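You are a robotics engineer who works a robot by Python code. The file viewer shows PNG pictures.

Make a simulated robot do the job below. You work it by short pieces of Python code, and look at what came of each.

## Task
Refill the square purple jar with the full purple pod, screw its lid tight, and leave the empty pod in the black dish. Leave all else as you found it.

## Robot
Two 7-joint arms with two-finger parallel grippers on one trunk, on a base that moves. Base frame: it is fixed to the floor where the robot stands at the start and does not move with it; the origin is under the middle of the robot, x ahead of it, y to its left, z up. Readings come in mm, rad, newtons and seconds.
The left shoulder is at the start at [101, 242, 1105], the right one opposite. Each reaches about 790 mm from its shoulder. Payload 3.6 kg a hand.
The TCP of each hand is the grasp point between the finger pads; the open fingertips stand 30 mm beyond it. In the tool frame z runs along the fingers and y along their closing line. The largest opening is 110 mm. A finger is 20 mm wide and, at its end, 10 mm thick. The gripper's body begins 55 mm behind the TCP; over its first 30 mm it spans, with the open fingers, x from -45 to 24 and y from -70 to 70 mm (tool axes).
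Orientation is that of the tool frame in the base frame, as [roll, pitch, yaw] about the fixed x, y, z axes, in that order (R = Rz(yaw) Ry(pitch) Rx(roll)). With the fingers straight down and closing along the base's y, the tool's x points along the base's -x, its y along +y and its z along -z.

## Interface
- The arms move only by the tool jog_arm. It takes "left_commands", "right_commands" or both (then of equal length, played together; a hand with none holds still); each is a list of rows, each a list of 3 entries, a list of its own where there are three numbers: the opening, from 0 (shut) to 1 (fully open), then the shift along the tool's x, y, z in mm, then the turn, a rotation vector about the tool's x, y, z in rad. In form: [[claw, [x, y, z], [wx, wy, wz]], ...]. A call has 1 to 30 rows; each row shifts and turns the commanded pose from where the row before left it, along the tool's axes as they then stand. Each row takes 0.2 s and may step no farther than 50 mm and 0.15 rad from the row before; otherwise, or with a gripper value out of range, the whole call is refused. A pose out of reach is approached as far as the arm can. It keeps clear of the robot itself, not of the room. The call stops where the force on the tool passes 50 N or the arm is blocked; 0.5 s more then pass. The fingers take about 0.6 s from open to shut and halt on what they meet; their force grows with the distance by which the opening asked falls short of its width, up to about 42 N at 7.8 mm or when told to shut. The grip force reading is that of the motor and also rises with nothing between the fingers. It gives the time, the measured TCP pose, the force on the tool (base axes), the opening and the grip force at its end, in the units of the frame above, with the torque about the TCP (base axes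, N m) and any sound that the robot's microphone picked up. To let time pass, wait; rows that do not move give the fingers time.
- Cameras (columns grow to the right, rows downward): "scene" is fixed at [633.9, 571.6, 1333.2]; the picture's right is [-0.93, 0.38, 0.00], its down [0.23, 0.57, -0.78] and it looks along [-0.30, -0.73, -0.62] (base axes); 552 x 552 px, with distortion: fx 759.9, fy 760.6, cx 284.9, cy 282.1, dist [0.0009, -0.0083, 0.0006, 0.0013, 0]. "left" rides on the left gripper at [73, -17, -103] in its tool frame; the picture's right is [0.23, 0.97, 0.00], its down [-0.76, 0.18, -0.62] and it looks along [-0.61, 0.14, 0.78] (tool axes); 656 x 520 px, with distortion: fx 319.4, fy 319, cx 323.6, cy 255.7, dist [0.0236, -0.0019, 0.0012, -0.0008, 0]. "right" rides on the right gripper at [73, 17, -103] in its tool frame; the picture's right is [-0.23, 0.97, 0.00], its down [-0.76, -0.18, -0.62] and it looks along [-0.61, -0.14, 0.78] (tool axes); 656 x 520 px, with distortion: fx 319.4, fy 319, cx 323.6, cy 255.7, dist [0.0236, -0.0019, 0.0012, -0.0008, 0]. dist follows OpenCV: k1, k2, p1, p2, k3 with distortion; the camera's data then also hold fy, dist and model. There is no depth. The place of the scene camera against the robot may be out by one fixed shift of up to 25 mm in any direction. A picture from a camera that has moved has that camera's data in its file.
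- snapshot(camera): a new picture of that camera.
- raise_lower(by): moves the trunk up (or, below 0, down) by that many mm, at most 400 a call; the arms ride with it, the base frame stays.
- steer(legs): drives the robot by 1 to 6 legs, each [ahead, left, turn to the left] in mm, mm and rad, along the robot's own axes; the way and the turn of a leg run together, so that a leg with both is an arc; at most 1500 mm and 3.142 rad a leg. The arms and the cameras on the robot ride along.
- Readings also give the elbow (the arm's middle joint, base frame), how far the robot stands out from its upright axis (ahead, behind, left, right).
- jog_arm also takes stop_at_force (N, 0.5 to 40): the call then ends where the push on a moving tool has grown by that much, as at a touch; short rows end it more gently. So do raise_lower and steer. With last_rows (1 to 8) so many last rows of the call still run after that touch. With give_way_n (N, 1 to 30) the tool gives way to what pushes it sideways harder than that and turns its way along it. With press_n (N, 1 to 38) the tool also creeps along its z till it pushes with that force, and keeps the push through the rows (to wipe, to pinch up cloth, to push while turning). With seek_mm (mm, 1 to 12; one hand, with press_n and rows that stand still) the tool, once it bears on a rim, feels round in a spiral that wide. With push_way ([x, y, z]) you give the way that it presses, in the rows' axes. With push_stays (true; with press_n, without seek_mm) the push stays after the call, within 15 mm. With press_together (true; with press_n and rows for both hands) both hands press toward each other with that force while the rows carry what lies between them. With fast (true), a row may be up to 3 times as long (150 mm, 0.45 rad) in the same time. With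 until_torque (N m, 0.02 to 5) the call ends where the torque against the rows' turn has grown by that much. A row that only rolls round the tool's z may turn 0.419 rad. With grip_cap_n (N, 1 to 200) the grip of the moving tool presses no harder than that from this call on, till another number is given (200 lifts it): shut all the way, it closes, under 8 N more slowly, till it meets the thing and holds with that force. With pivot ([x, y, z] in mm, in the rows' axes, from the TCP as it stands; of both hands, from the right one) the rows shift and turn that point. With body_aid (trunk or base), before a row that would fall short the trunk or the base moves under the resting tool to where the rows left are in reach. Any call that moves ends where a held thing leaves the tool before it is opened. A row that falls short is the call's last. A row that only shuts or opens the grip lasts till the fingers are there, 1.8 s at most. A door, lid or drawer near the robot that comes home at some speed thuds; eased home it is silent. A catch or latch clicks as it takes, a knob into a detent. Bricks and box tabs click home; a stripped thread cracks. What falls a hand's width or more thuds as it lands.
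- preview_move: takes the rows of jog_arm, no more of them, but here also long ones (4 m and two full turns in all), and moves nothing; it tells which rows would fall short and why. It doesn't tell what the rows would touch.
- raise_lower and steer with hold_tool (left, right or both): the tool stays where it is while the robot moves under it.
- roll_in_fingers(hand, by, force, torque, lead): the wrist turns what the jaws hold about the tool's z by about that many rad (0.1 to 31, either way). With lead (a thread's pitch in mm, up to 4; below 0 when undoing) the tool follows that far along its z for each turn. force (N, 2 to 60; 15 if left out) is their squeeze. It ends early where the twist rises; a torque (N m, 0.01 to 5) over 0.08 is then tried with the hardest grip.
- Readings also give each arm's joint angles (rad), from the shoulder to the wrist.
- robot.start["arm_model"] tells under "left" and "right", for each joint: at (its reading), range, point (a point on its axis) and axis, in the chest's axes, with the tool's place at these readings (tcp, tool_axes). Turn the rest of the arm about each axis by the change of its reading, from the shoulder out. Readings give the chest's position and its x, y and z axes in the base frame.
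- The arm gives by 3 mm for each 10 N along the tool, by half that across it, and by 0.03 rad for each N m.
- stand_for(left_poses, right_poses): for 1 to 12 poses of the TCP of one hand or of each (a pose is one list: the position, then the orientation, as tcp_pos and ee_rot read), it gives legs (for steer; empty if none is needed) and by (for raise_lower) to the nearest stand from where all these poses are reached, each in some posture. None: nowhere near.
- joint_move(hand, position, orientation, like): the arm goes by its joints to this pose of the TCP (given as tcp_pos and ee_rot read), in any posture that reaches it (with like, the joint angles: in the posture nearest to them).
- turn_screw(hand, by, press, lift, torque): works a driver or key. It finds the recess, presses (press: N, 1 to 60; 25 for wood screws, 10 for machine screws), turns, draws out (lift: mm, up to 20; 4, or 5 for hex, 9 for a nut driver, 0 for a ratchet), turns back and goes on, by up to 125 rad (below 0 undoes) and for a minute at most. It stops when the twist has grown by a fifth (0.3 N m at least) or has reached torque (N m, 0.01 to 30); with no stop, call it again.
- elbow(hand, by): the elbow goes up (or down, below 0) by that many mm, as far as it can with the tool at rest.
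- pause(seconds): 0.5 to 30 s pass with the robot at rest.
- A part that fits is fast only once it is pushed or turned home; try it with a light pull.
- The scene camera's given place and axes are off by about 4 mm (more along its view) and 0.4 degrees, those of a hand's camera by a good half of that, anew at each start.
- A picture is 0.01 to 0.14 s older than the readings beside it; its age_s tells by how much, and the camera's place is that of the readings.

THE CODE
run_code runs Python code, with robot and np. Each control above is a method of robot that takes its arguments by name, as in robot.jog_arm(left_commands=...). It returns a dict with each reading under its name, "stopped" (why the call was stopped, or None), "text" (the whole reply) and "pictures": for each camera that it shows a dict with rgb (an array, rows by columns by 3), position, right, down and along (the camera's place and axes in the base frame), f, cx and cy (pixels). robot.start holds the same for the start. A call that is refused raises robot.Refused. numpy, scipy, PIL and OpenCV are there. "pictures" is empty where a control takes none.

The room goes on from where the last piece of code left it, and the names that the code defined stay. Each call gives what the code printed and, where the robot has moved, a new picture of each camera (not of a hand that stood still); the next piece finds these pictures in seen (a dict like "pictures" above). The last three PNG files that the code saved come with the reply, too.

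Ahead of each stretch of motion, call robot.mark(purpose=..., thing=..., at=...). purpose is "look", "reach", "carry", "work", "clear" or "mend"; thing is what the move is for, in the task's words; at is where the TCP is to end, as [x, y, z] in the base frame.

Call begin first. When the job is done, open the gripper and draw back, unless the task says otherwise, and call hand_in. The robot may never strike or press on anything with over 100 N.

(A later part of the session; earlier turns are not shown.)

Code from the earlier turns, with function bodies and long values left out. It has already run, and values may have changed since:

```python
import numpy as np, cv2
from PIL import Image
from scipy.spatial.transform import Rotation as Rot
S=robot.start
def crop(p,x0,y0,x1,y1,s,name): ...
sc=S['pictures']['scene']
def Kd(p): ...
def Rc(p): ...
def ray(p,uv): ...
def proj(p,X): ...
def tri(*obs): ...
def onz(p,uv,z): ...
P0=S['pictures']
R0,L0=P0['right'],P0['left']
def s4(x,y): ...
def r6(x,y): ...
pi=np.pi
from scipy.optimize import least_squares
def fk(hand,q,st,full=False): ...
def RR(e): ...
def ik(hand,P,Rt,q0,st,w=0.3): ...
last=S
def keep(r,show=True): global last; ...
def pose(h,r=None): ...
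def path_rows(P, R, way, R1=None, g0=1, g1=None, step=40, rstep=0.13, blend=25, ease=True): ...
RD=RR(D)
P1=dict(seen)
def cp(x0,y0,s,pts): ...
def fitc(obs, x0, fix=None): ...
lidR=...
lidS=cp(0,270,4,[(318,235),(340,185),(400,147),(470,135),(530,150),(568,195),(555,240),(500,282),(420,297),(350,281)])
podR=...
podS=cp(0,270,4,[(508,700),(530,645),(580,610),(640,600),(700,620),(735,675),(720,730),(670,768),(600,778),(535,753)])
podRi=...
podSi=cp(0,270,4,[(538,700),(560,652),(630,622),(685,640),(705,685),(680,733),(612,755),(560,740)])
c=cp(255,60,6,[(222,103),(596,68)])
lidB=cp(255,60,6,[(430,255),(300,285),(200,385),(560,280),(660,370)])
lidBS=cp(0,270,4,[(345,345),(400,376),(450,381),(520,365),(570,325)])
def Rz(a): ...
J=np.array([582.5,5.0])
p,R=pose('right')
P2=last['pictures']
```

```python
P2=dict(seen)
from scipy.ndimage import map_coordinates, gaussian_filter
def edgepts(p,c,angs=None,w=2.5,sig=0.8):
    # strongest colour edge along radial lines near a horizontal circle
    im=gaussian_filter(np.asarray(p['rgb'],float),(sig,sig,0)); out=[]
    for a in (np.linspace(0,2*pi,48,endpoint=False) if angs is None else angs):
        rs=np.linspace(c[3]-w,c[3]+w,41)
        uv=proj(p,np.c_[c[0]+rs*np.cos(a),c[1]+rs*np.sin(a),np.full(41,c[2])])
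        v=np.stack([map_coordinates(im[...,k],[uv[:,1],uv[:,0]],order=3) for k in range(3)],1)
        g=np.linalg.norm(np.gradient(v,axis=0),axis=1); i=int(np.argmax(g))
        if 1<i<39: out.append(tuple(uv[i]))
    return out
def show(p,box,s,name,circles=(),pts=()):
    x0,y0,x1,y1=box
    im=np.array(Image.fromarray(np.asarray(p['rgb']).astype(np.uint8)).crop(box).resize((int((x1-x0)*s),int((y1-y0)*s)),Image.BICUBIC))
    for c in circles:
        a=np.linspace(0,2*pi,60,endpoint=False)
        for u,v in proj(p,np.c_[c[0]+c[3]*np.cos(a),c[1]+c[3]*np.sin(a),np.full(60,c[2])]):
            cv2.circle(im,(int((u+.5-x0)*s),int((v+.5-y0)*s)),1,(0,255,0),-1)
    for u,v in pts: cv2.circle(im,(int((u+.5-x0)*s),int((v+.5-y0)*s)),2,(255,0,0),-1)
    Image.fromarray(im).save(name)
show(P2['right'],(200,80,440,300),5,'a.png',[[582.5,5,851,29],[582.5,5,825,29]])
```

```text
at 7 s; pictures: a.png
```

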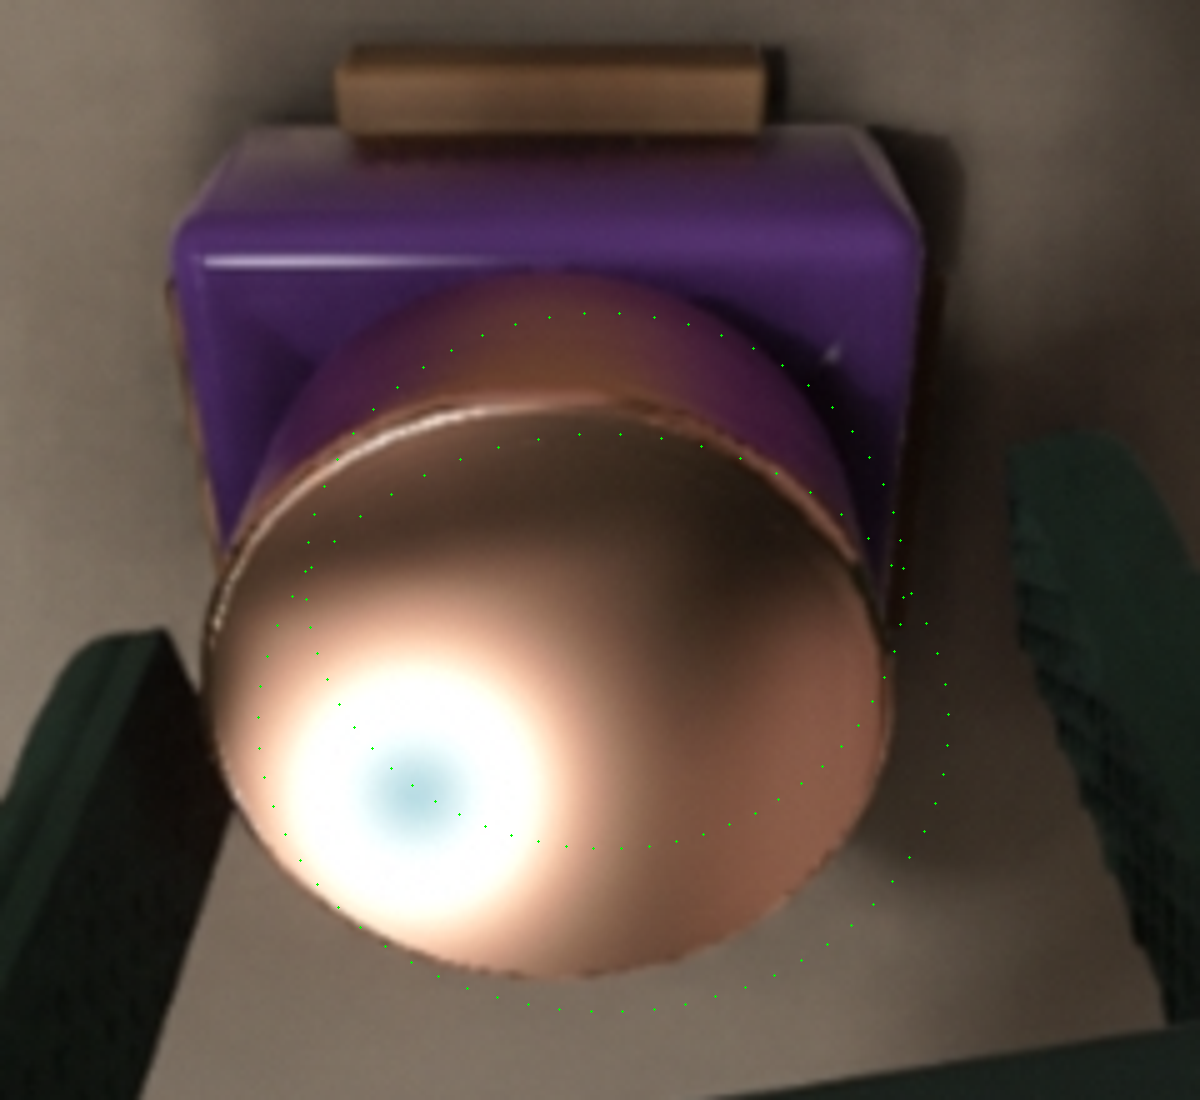

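```python
lidR2=cp(200,80,5,[(550,392),(420,408),(300,475),(225,570),(202,680),(235,810),(320,905),(430,960),(550,978),(680,958),(790,893),(865,800),(891,700),(868,580),(790,480),(680,412)])
for z in (847,851,855): print(z,fitc([(P2['right'],lidR2)],[582,3,850,29],{2:z}))
p,R=pose('right'); w=last['right_grip_width']
tips=[p+R@np.array([x,y,z]) for y in(-w/2,w/2) for x in (10,-10) for z in (30,15,0,-15)]
show(P2['right'],(140,150,500,340),3.5,'a.png',pts=proj(P2['right'],tips))
tips2=[p+R@np.array([x,y,30]) for y in(-w/2,w/2,-w/2-10,w/2+10) for x in (10,-10)]
show(P2['scene'],(20,250,190,410),7,'b.png',[[582.5,5,851,29]],pts=proj(P2['scene'],tips+tips2))
print(R.T@(P2['right']['position']-p))
```

```text
847 (array([577.845,   7.046, 847.   ,  29.498]), 0.2)
851 (array([578.458,   9.545, 851.   ,  28.486]), 0.19)
855 (array([579.07 ,  12.045, 855.   ,  27.474]), 0.18)
[  76.272   16.959 -103.508]
at 7 s; pictures: a.png, b.png
```

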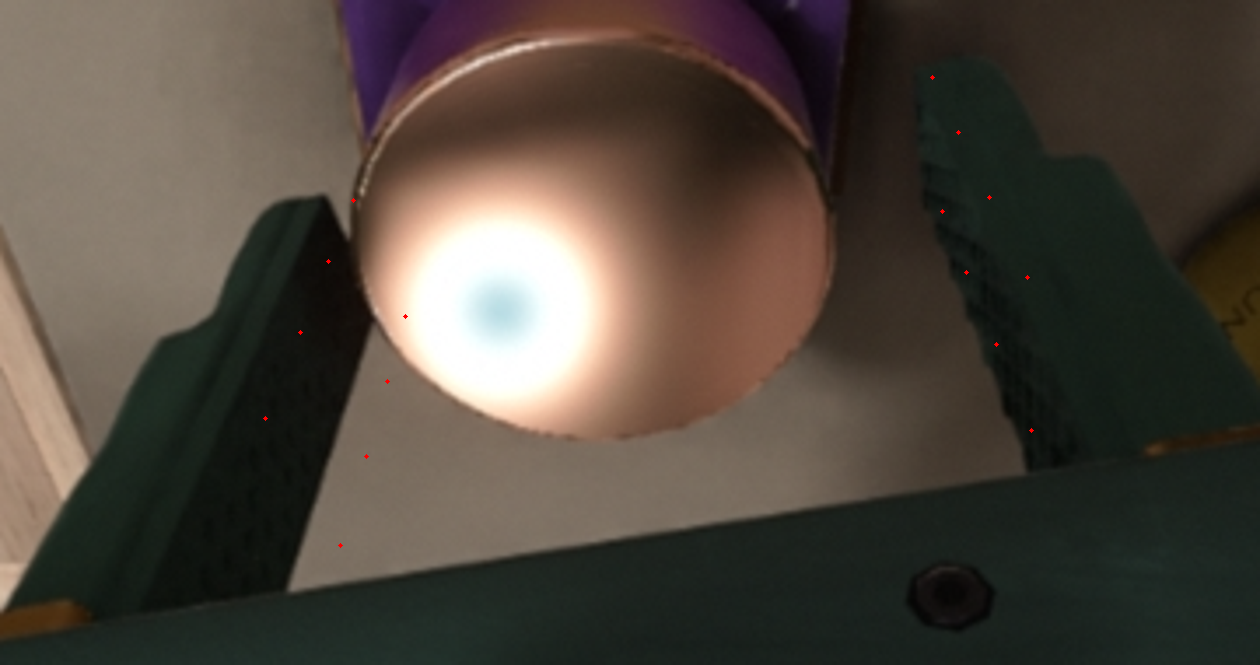

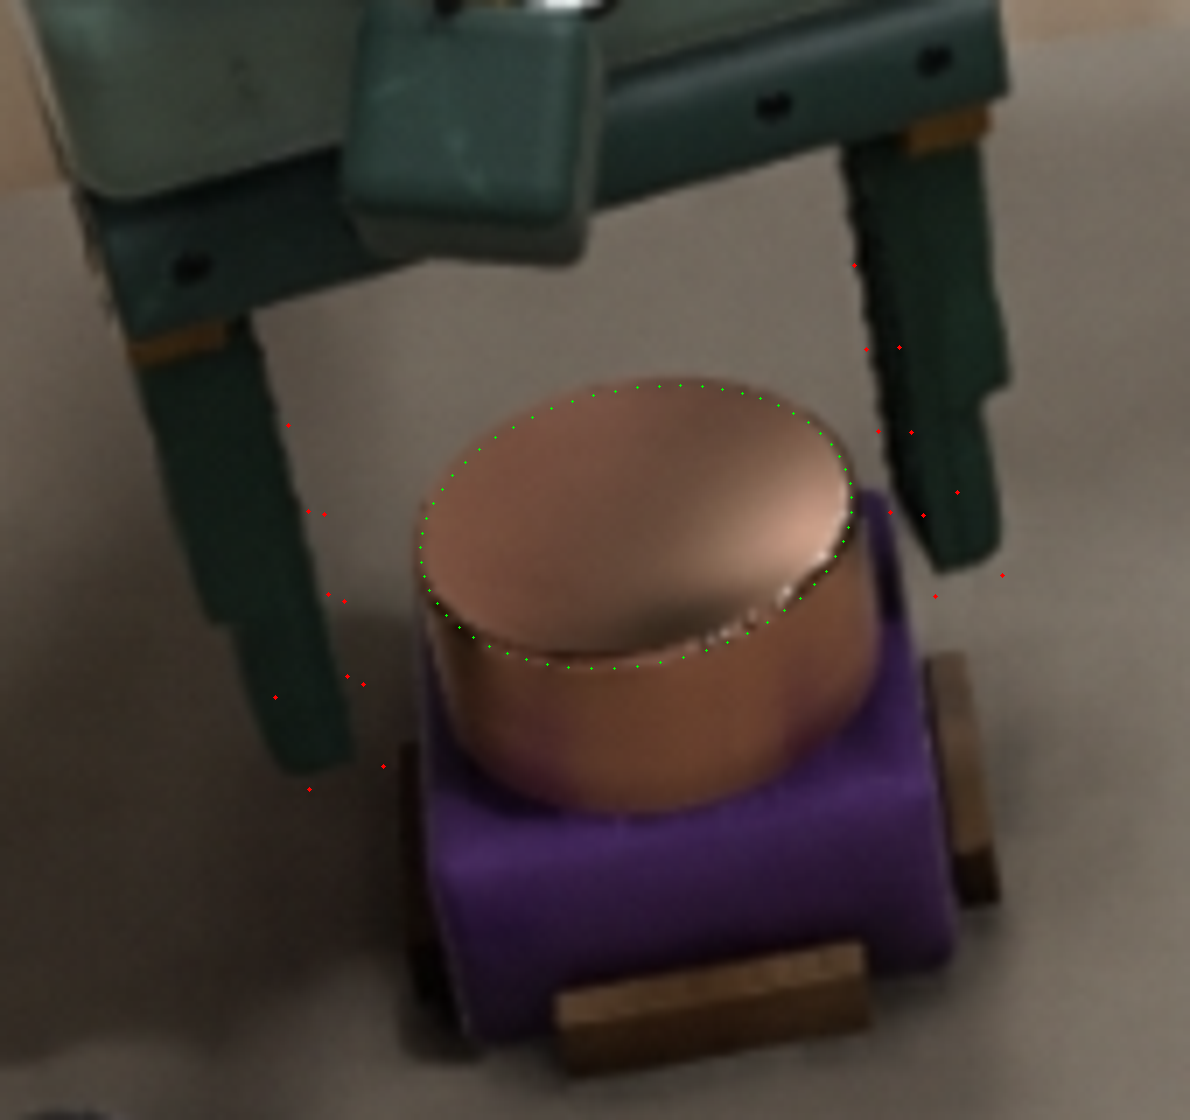

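```python
r=robot.snapshot(camera='right'); print(r['text']); print(r.keys())
for h in ('right','left'):
    p,R=pose(h,S); print(h,R.T@(P0[h]['position']-p)); print(Rc(P0[h])@R)
print(r['pictures']['right']['position'],P2['right']['position'])
p,R=pose('right'); print(Rc(P2['right'])@R)
print(repr(P2['right']['right'].tolist()))
R1_=RR([-3.138,-0.005,-3.138]); print(R1_.T@(P1['right']['position']-[580.6,4.3,925.0])); print(Rc(P1['right'])@R1_)
```

```text
taken
dict_keys(['stopped', 'text', 'taken', 'pictures'])
right [  71.953   19.353 -102.64 ]
[[-0.222  0.975 -0.002]
 [-0.762 -0.175 -0.623]
 [-0.608 -0.137  0.782]]
left [  74.271  -18.257 -103.511]
[[ 0.229  0.973  0.   ]
 [-0.762  0.179 -0.623]
 [-0.606  0.143  0.782]]
[595.7  79.9 963.6] [595.7  79.9 963.6]
[[-0.227  0.974 -0.001]
 [-0.759 -0.177 -0.626]
 [-0.61  -0.141  0.78 ]]
[0.9871, -0.1597, 0.0029]
[  71.858   16.983 -103.904]
[[-0.23   0.973  0.   ]
 [-0.76  -0.18  -0.624]
 [-0.607 -0.144  0.781]]
at 7 s; pictures: none, as the robot has not moved
```

```python
def nomcam(h,p,d=np.zeros(6),T=None):
    s=1 if h=='right' else -1
    pos=np.array([73,17*s,-103.])+d[:3]
    al=np.array([-0.6066,-0.1412*s,0.7823]); al/=np.linalg.norm(al)
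    ri=np.array([-0.2268*s,0.974,0]); ri-=al*(ri@al); ri/=np.linalg.norm(ri); dn=np.cross(al,ri)
    Q=Rot.from_rotvec(d[3:]).as_matrix()
    P,R=(np.zeros(3),np.eye(3)) if T is None else T
    q=dict(p); q.update(position=P+R@pos,right=R@Q@ri,down=R@Q@dn,along=R@Q@al); return q
def bright(p,g=0.5):
    q=dict(p); q['rgb']=(255*(np.asarray(p['rgb'])/255.)**g); return q
def fpts(w): return [[x,y,z] for y in(-w/2,w/2) for x in (10,-10) for z in (30,15,0,-15)]
for nm,pp,w in (('a.png',P2['right'],77.5),('b.png',P1['right'],93.3),('c.png',R0,110)):
    c=nomcam('right',pp); show(bright(c),(130,145,520,335),3.5,nm,pts=proj(c,fpts(w)))
```

```text
at 7 s; pictures: a.png, b.png, c.png
```

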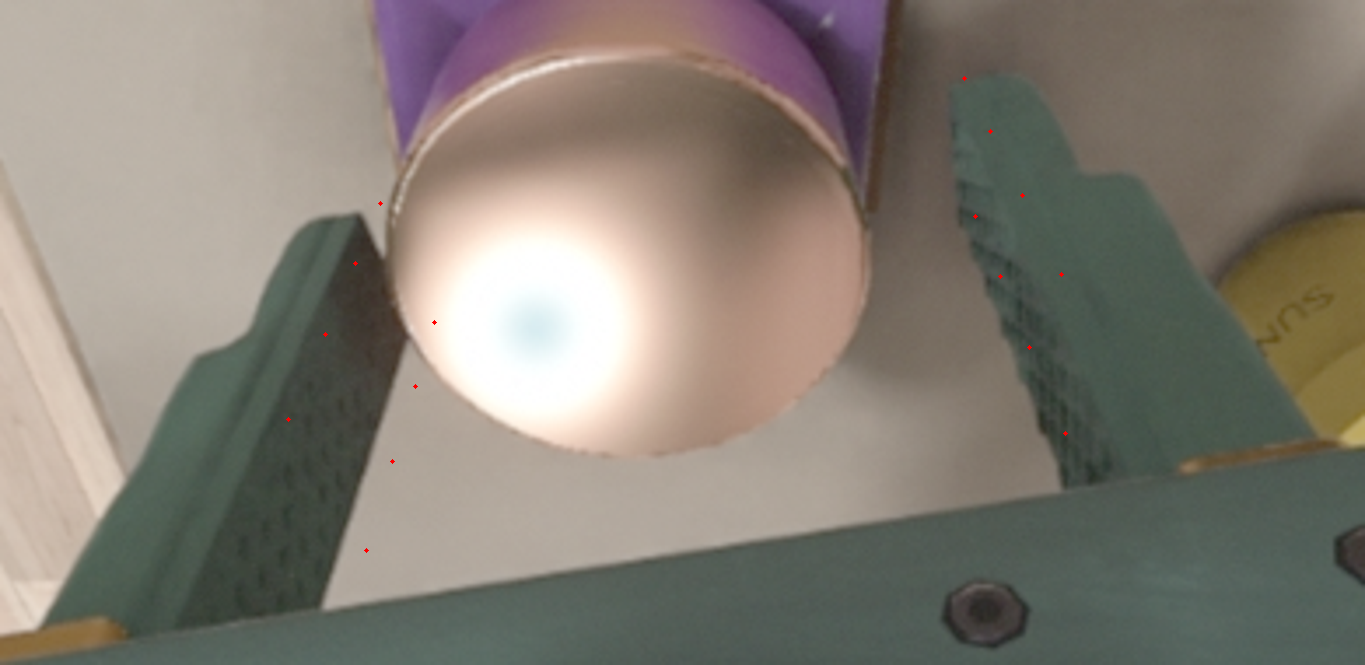

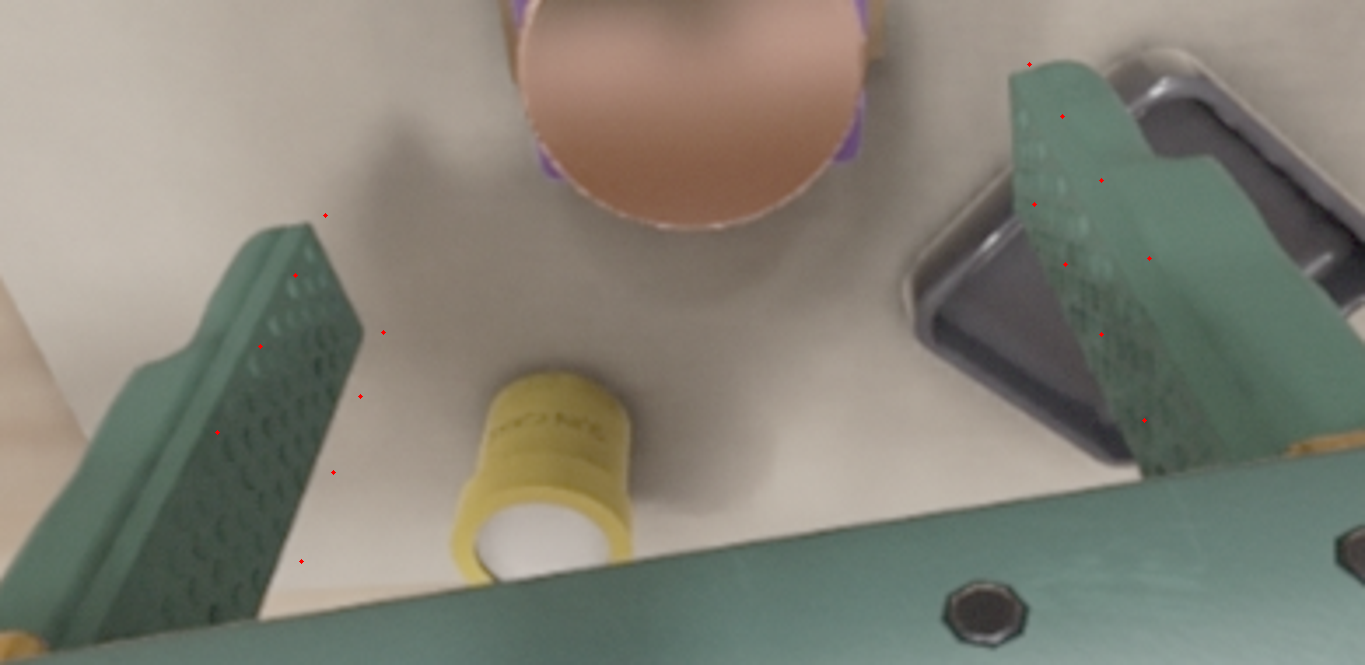

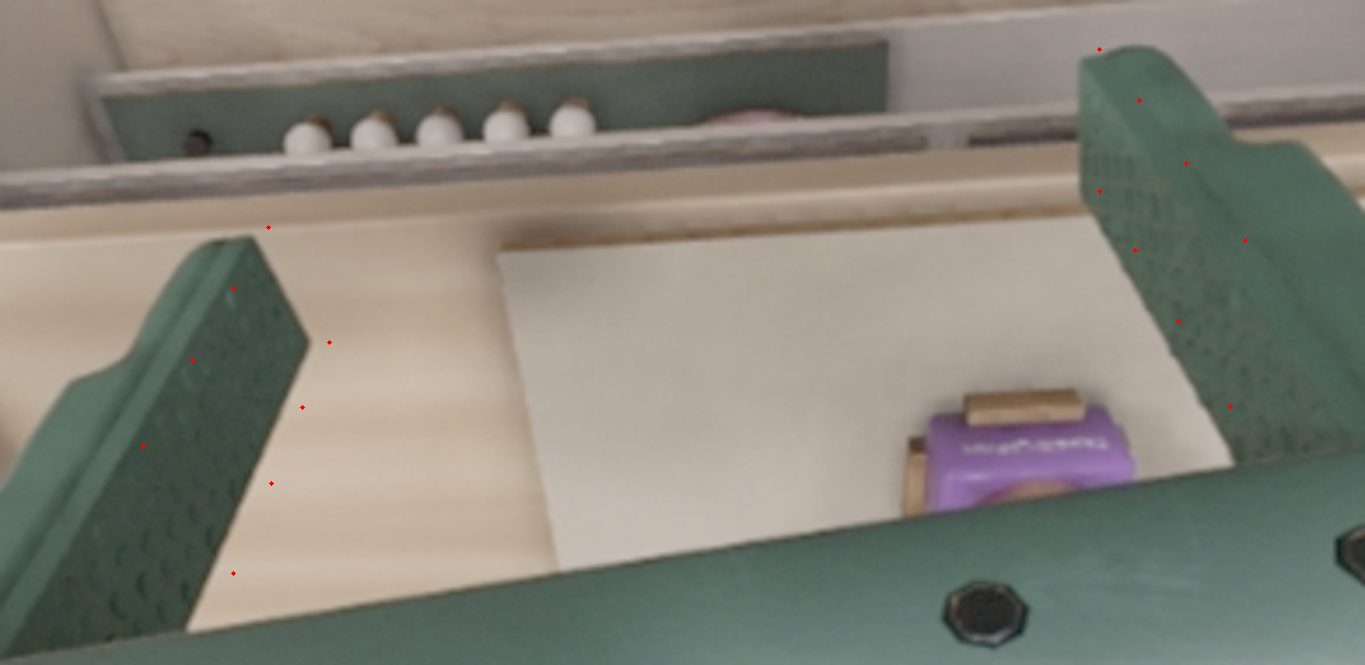

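```python
FO={'right':[(110,-1,1,(253,236)),(110,-1,-1,(310,342)),(110,1,1,(1079,59)),(110,1,-1,(1080,194)),
 (93.3,-1,1,(310,223)),(93.3,-1,-1,(364,331)),(93.3,1,1,(1009,76)),(93.3,1,-1,(1015,208)),
 (78,-1,1,(360,213)),(78,1,1,(950,89)),(78,1,-1,(960,220))]}
FO['right']=[(w,sy,sx,cp(130,145,3.5,[uv])[0]) for w,sy,sx,uv in FO['right']]
def calib(h):
    def f(x):
        c=nomcam(h,P0[h],x[:6])
        r=[(proj(c,[sx*x[6],sy*w/2,x[7]])[0]-uv)/0.4 for w,sy,sx,uv in FO[h]]
        return np.r_[np.ravel(r),x[:3]/2,x[3:6]/0.004,(x[7]-29.7)/0.5]
    s=least_squares(f,np.r_[np.zeros(6),9.5,30],x_scale=[1,1,1,.003,.003,.003,1,1]); print(s.x,np.round(s.fun*0.4,1)); return s.x[:6]
CAL={'right':calib('right')}
cT=nomcam('right',R0,CAL['right'])
for z in (7,9,11,13): print(z,fitc([(cT,lidR2)],[0,0,10,29],{2:z}),fitc([(cT,lidR)],[0,0,10,29],{2:z+65.5}))
```

```text
[ 0.056  2.428  0.131  0.001 -0.    -0.003  9.389 29.692] [-0.4 -0.3  0.2  0.4  0.2  0.6  0.1  0.1 -0.3 -0.   0.1  0.6  0.3 -0.   0.3 -0.4  0.6 -0.3 -0.7  0.  -0.5 -0.6  0.   0.5  0.   0.1 -0.  -0.3 -0. ]
7 (array([ 5.121, -2.431,  7.   , 27.91 ]), 0.21) (array([-0.004,  4.489, 72.5  , 28.28 ]), 0.27)
9 (array([ 3.884, -2.828,  9.   , 28.418]), 0.21) (array([-0.837,  4.318, 74.5  , 28.603]), 0.27)
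11 (array([ 2.647, -3.226, 11.   , 28.926]), 0.22) (array([-1.67 ,  4.148, 76.5  , 28.925]), 0.27)
13 (array([ 1.411, -3.624, 13.   , 29.434]), 0.22) (array([-2.503,  3.978, 78.5  , 29.248]), 0.28)
at 7 s; pictures: none, as the robot has not moved
```

```python
robot.mark(purpose='reach',thing='lid of the square purple jar',at=[581,7,858])
keep(robot.jog_arm(right_commands=[[0.63,[3.0,-3.1,1.5],[0,0,0]],[0.0,[0,0,0],[0,0,0]],[0.0,[0,0,0],[0,0,0]]],grip_cap_n=30))
```

```text
time: 8.6
left_tcp_pos: [489.0, 291.6, 924.9]
left_ee_rot: [3.141, -0.002, -3.141]
left_wrist_force: [-0.4, 0.0, 0.6]
left_mean force: [-0.02, -0.12, 0.0]
left_moment: [0.02, -0.03, 0.01]
left_grip_width: 110.3
left_grip_force: 0.1
left_joint angles: [-0.319, 2.231, 0.382, 2.325, -1.632, 1.192, -2.485]
left_elbow: [326.1, 481.3, 1258.9]
right_tcp_pos: [580.3, 7.8, 858.5]
right_ee_rot: [3.136, -0.005, 1.638]
right_wrist_force: [0.3, -1.2, 0.9]
right_mean force: [1.28, -0.26, -0.15]
right_moment: [0.01, 0.01, -0.05]
right_grip_width: 56.2
right_grip_force: 25.4
right_joint angles: [1.606, 0.199, -1.513, 1.627, -2.395, 1.943, -0.848]
right_elbow: [504.8, -273.8, 1044.8]
right joints allow a turn about the tool's z of: [4.014, -2.269]
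trunk travel left (down, up): [-222.0, 541.0]
robot x, y, heading: [102.9, -2.7, 0.0]
stands out: [539.0, 291.0, 559.0, 330.0]
chest position: [181.7, 1.3, 1107.8]
chest axes: [[0.9738, 0.0016, -0.2273], [-0.0017, 1.0, 0.0], [0.2273, 0.0004, 0.9738]]
at 9 s; pictures: scene, right
```

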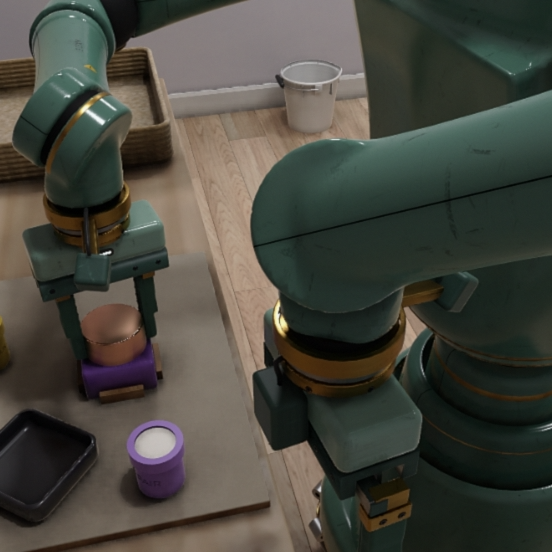

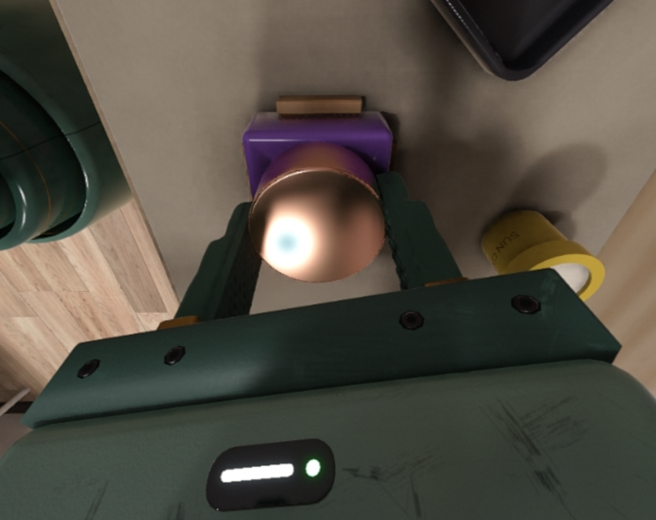

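```python
P3=dict(seen); G3=last
cT=nomcam('right',P3['right'],CAL['right'])
e=edgepts(cT,[0,0,9.5,29],w=2); print(fitc([(cT,e)],[0,0,10,29],{3:29}))
robot.mark(purpose='work',thing='lid of the square purple jar',at=[581,7,861])
keep(robot.roll_in_fingers(hand='right',by=-9,force=30,torque=1.5,lead=-3))
```

```text
(array([-1.734, -0.634, 10.345, 29.   ]), 0.49)
time: 32.2
left_tcp_pos: [488.8, 291.8, 924.9]
left_ee_rot: [3.141, -0.002, -3.141]
left_wrist_force: [-0.3, -0.3, -0.5]
left_mean force: [0.1, 0.21, 0.03]
left_moment: [0.02, 0.02, 0.0]
left_grip_width: 110.3
left_grip_force: 0.0
left_joint angles: [-0.321, 2.231, 0.382, 2.325, -1.632, 1.192, -2.485]
left_elbow: [326.1, 481.3, 1258.9]
right_tcp_pos: [579.7, 9.5, 865.9]
right_ee_rot: [-3.137, -0.007, 1.23]
right_wrist_force: [-0.4, 0.0, 0.4]
right_mean force: [-0.24, -0.12, -1.1]
right_moment: [0.01, -0.01, 0.02]
right_grip_width: 70.9
right_grip_force: 0.0
right_joint angles: [1.833, 0.182, -1.766, 1.618, -2.037, 1.642, -0.291]
right_elbow: [511.9, -269.9, 1110.6]
trunk travel left (down, up): [-222.0, 541.0]
robot x, y, heading: [102.9, -2.7, 0.0]
stands out: [546.0, 291.0, 559.0, 330.0]
chest position: [181.5, 1.4, 1107.8]
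chest axes: [[0.9739, 0.0017, -0.2271], [-0.0018, 1.0, -0.0001], [0.2271, 0.0005, 0.9739]]
fingers rolled: -9.006
strokes: 5
at 32 s; pictures: scene, right
```

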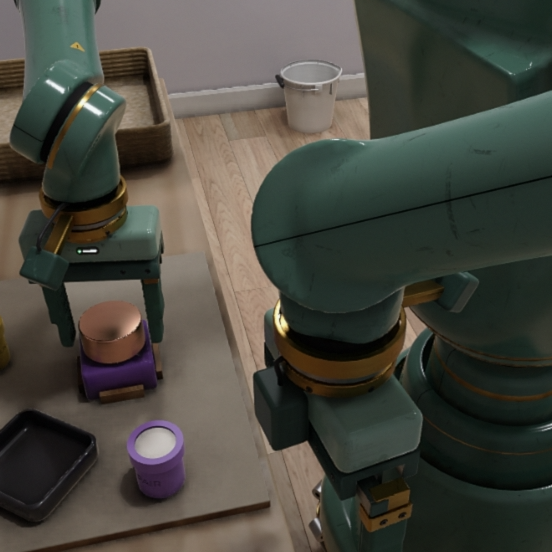

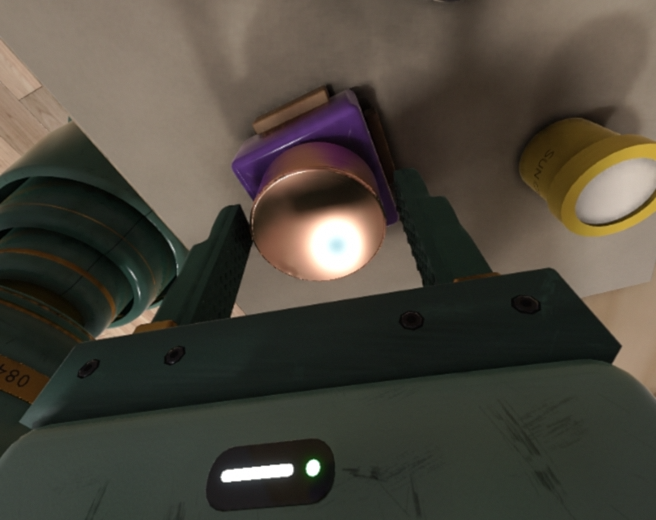

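```python
P4=dict(seen)
show(P4['scene'],(50,280,180,410),8,'a.png',[[582.1,3.4,851,29.3],[582.1,3.4,824,29.3]])
show(sc,(50,280,180,410),8,'b.png',[[582.1,3.4,851,29.3],[582.1,3.4,824,29.3]])
cT=nomcam('right',P4['right'],CAL['right'])
e=edgepts(cT,[-1,0,9.5,29],w=2); c=fitc([(cT,e)],[0,0,10,29],{3:29}); print(c,fitc([(cT,e)],[0,0,10,29]))
show(bright(cT),(200,70,440,300),5,'c.png',[c[0]],e)
```

```text
(array([-3.305, -0.988, 13.149, 29.   ]), 0.53) (array([  73.056,   19.428, -102.869,    0.   ]), 0.0)
at 32 s; pictures: a.png, b.png, c.png
```

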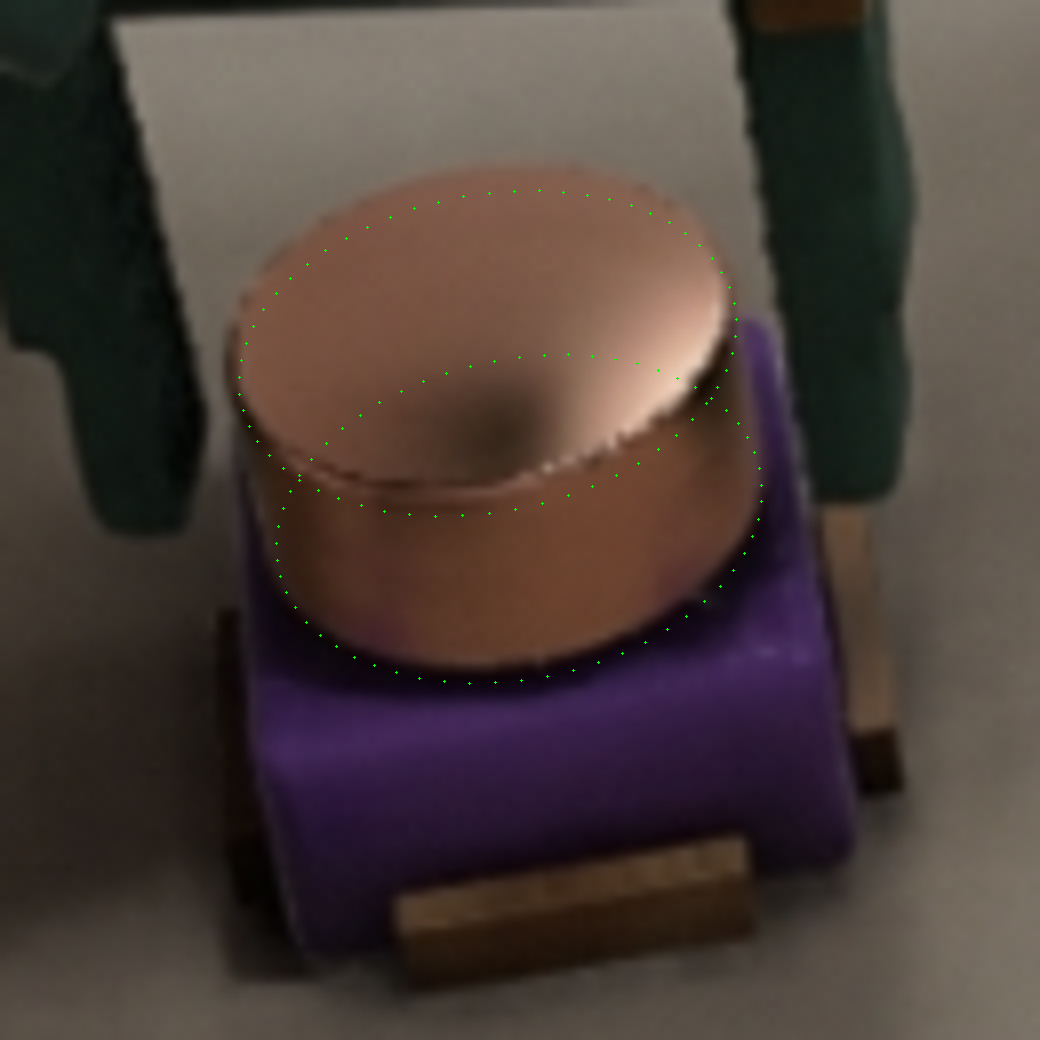

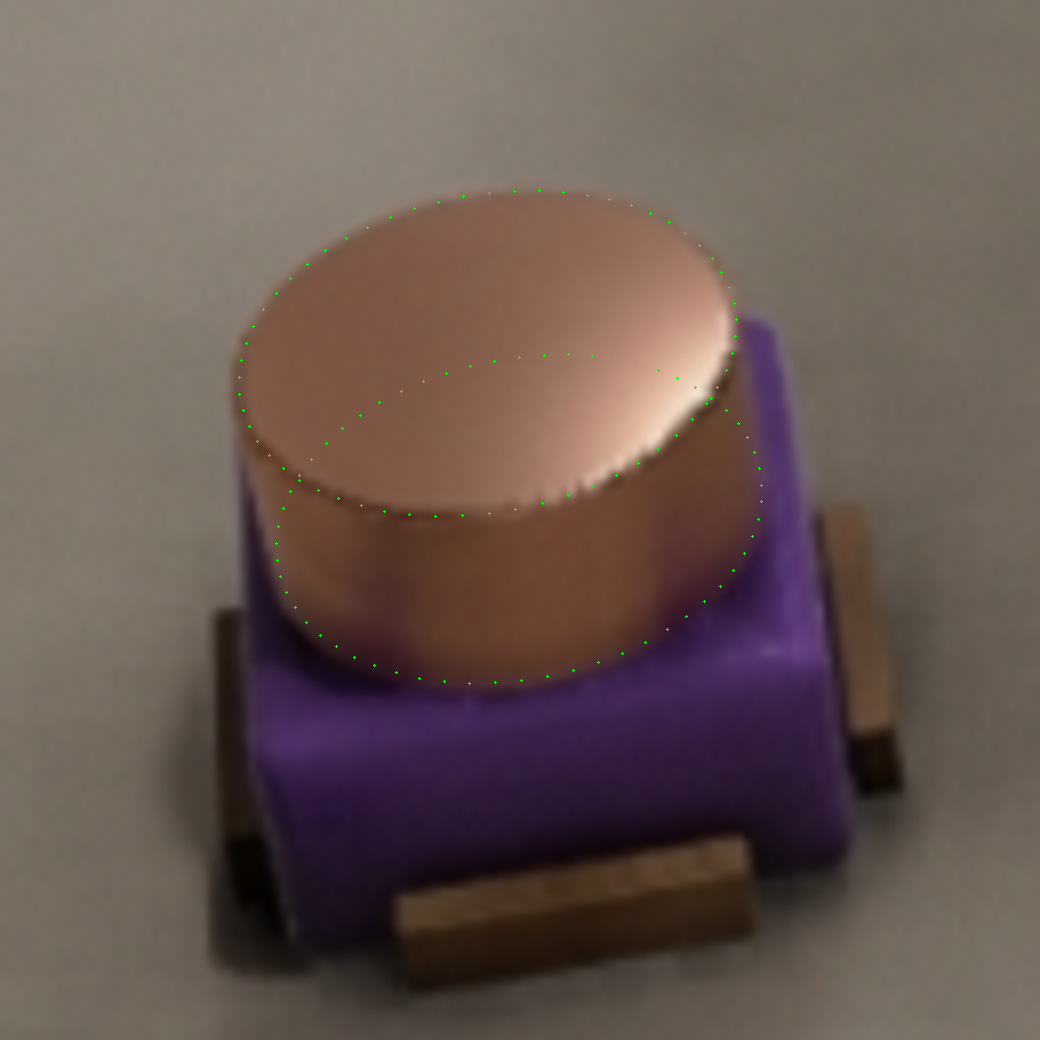

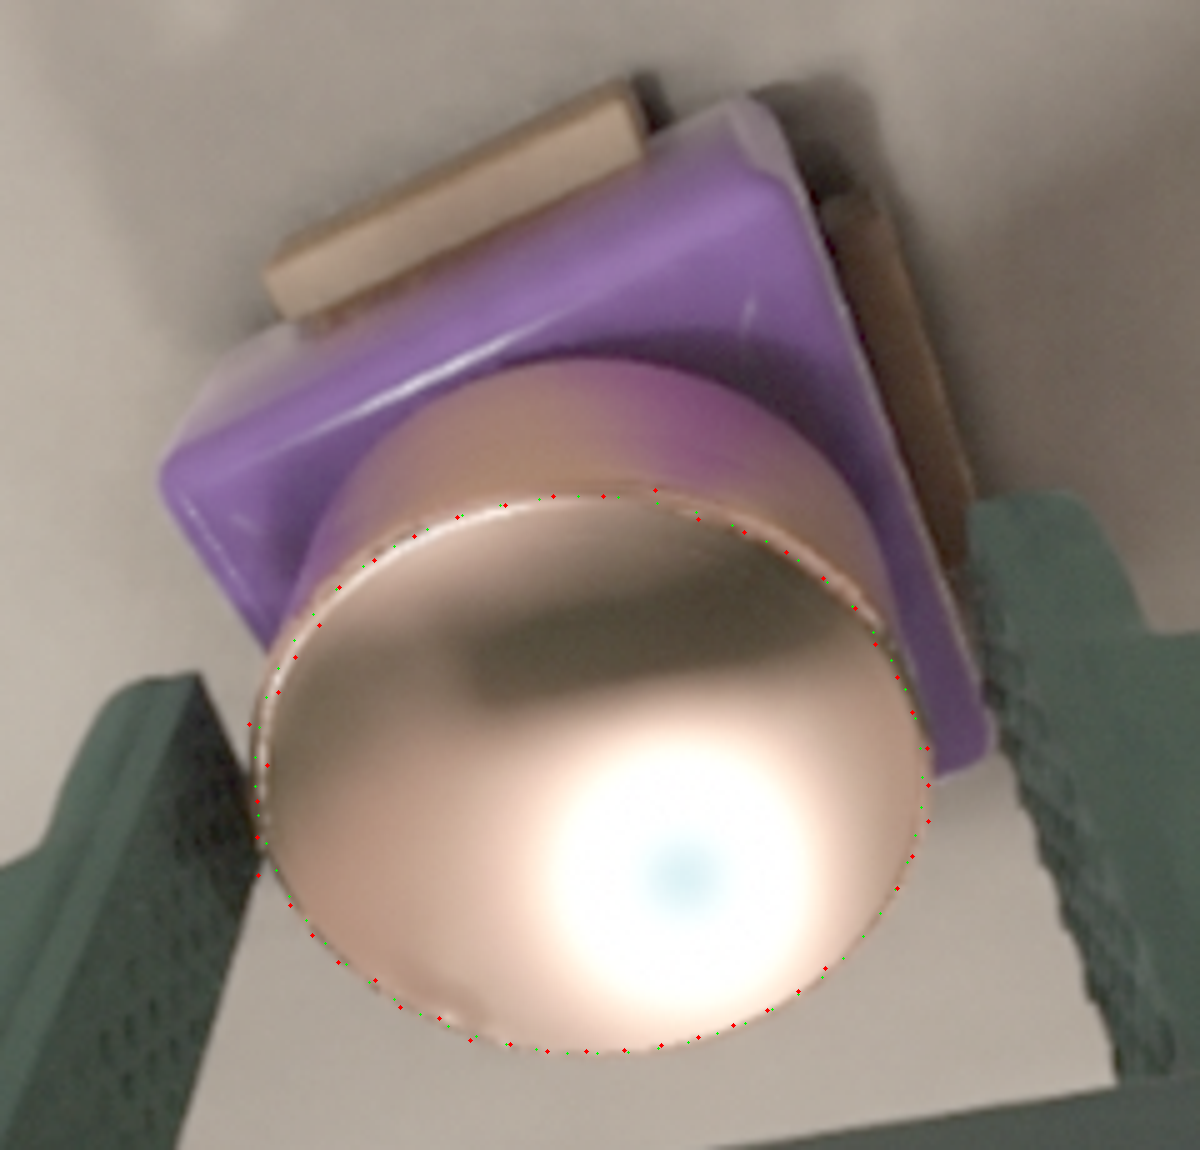

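```python
robot.mark(purpose='work',thing='lid of the square purple jar',at=[580,7.5,870])
keep(robot.jog_arm(right_commands=[[0.60,[-2.3,-0.6,2.5],[0,0,0]],[0.0,[0,0,0],[0,0,0]],[0.0,[0,0,0],[0,0,0]]],grip_cap_n=30),False)
def brief(h):
    print(last['stopped'],{k:v for k,v in last.items() if k.startswith(h) and 'elbow' not in k}, [l for l in last['text'].split('\n') if not l.startswith(('left','right','chest','stands','robot','trunk'))])
brief('right')
keep(robot.jog_arm(right_commands=[[0,[0,0,-3*0.33/2/pi],[0,0,-0.33]]]*7),False); brief('right'); Gfree=last
keep(robot.jog_arm(right_commands=[[0,[0,0,-2.5],[0,0,0]]]*2+[[0,[0,0,0],[0,0,0]]]*3),False); brief('right')
```

```text
None {'right_tcp_pos': [578.3, 4.8, 861.5], 'right_ee_rot': [-3.14, -0.009, 1.228], 'right_wrist_force': [1.7, -2.0, 1.7], 'right_mean force': [1.43, -1.23, 2.02], 'right_moment': [0.06, 0.1, 0.01], 'right_grip_width': 56.3, 'right_grip_force': 25.3, 'right_joint angles': [1.829, 0.188, -1.768, 1.632, -2.044, 1.637, -0.279], "right joints allow a turn about the tool's z of": [3.665, -2.793]} ['time: 33.6']
None {'right_tcp_pos': [581.7, 8.2, 865.0], 'right_ee_rot': [3.132, 0.007, -2.739], 'right_wrist_force': [5.0, 2.1, 1.2], 'right_moment': [-0.05, -0.2, -0.06], 'right_grip_width': 56.3, 'right_grip_force': 25.6, 'right_joint angles': [1.984, 0.143, -1.951, 1.627, -1.805, 1.422, -2.531], "right joints allow a turn about the tool's z of": [5.934, -0.349]} ['time: 35.4']
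None {'right_tcp_pos': [580.4, 6.9, 864.2], 'right_ee_rot': [3.132, 0.011, -2.739], 'right_wrist_force': [4.4, 1.7, -8.0], 'right_mean force': [3.91, 1.76, -7.46], 'right_moment': [0.16, -0.34, -0.02], 'right_grip_width': 56.2, 'right_grip_force': 25.4, 'right_joint angles': [1.986, 0.15, -1.95, 1.639, -1.808, 1.417, -2.524], "right joints allow a turn about the tool's z of": [5.934, -0.349]} ['time: 36.5']
at 37 s; pictures: scene, right
```

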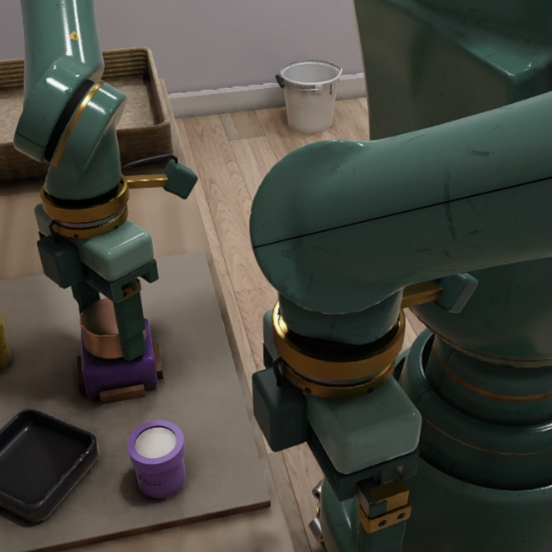

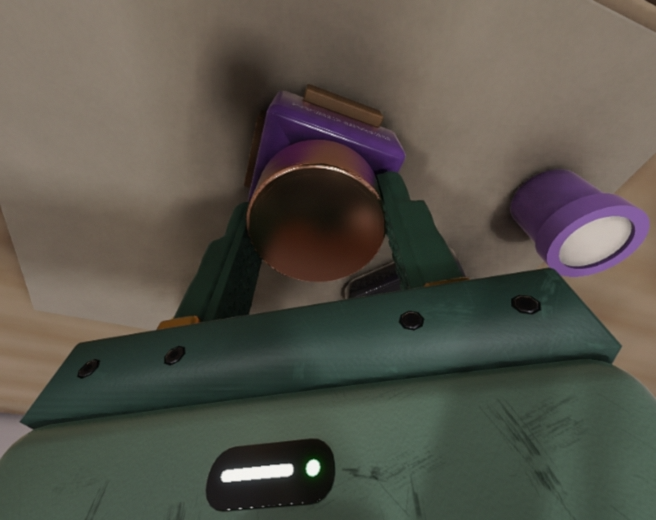

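```python
P5=dict(seen)
show(P5['scene'],(50,280,180,410),8,'a.png',[[582.1,3.4,851,29.3],[582.1,3.4,824,29.3]])
```

```text
at 37 s; pictures: a.png
```

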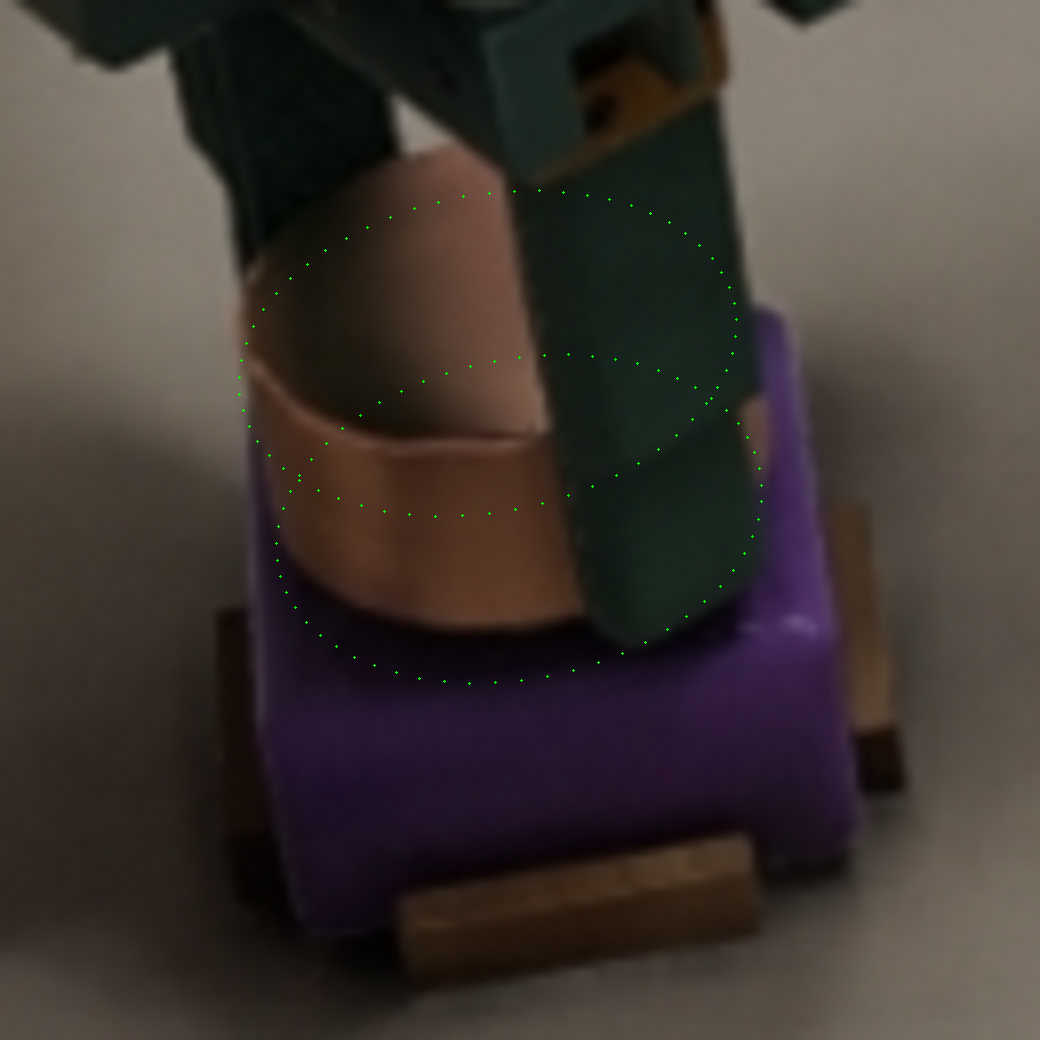

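```python
robot.mark(purpose='work',thing='lid of the square purple jar',at=[581.5,7.5,865])
p,R=pose('right'); d=R.T@np.array([1.5,0.7,-4.6])
keep(robot.jog_arm(right_commands=[[0,(d/2).tolist(),[0,0,0]]]*2+[[0,[0,0,0],[0,0,0]]]*2),False); brief('right')
keep(robot.roll_in_fingers(hand='right',by=-7,force=30,torque=1.5,lead=-3),False); brief('right')
```

```text
None {'right_tcp_pos': [581.4, 6.8, 864.0], 'right_ee_rot': [3.131, -0.002, -2.742], 'right_wrist_force': [2.5, 1.2, 2.1], 'right_mean force': [1.57, 0.6, 0.66], 'right_moment': [-0.06, -0.03, 0.02], 'right_grip_width': 56.2, 'right_grip_force': 25.5, 'right_joint angles': [1.983, 0.141, -1.951, 1.62, -1.798, 1.428, -2.539], "right joints allow a turn about the tool's z of": [5.934, -0.349]} ['time: 37.4']
it has come off its thread and is still held {'right_tcp_pos': [578.2, 6.8, 871.2], 'right_ee_rot': [3.128, -0.008, -2.742], 'right_wrist_force': [0.0, -0.2, -0.3], 'right_moment': [0.01, 0.0, -0.01], 'right_grip_width': 56.2, 'right_grip_force': 25.2, 'right_joint angles': [2.016, 0.141, -1.967, 1.634, -1.756, 1.414, -2.536]} ['time: 48.3', 'fingers rolled: -3.142', 'strokes: 2', 'stopped: it has come off its thread and is still held']
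at 48 s; pictures: scene, right
```

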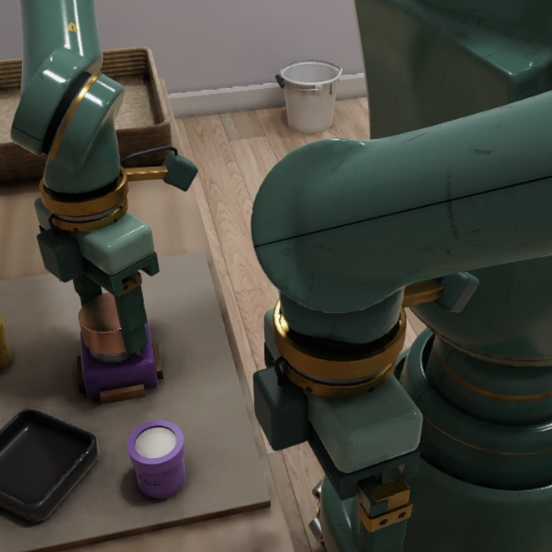

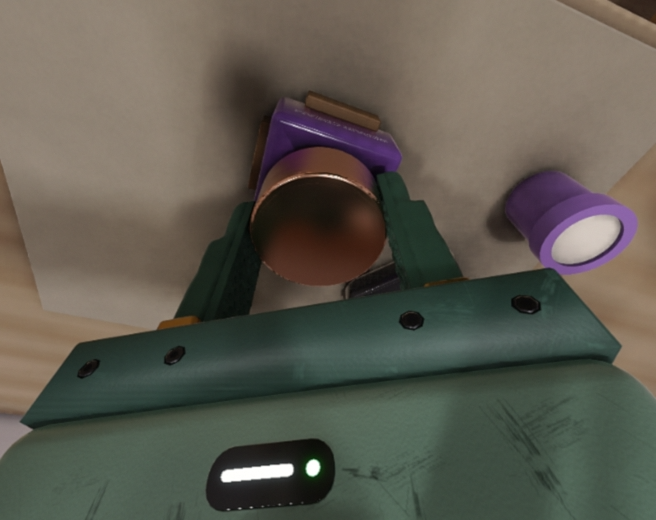

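```python
P6=dict(seen); Goff=last
show(P6['scene'],(50,280,180,410),8,'a.png',[[582.1,3.4,851,29.3],[582.1,3.4,824,29.3]])
cT=nomcam('right',P6['right'],CAL['right'])
e=edgepts(cT,[-2,0,9.5,29],w=2); c=fitc([(cT,e)],[0,0,10,29],{3:29}); print(c)
show(bright(cT),(200,70,440,300),5,'c.png',[c[0]],e)
```

```text
(array([-2.996, -0.242,  8.981, 29.   ]), 0.62)
at 48 s; pictures: a.png, c.png
```

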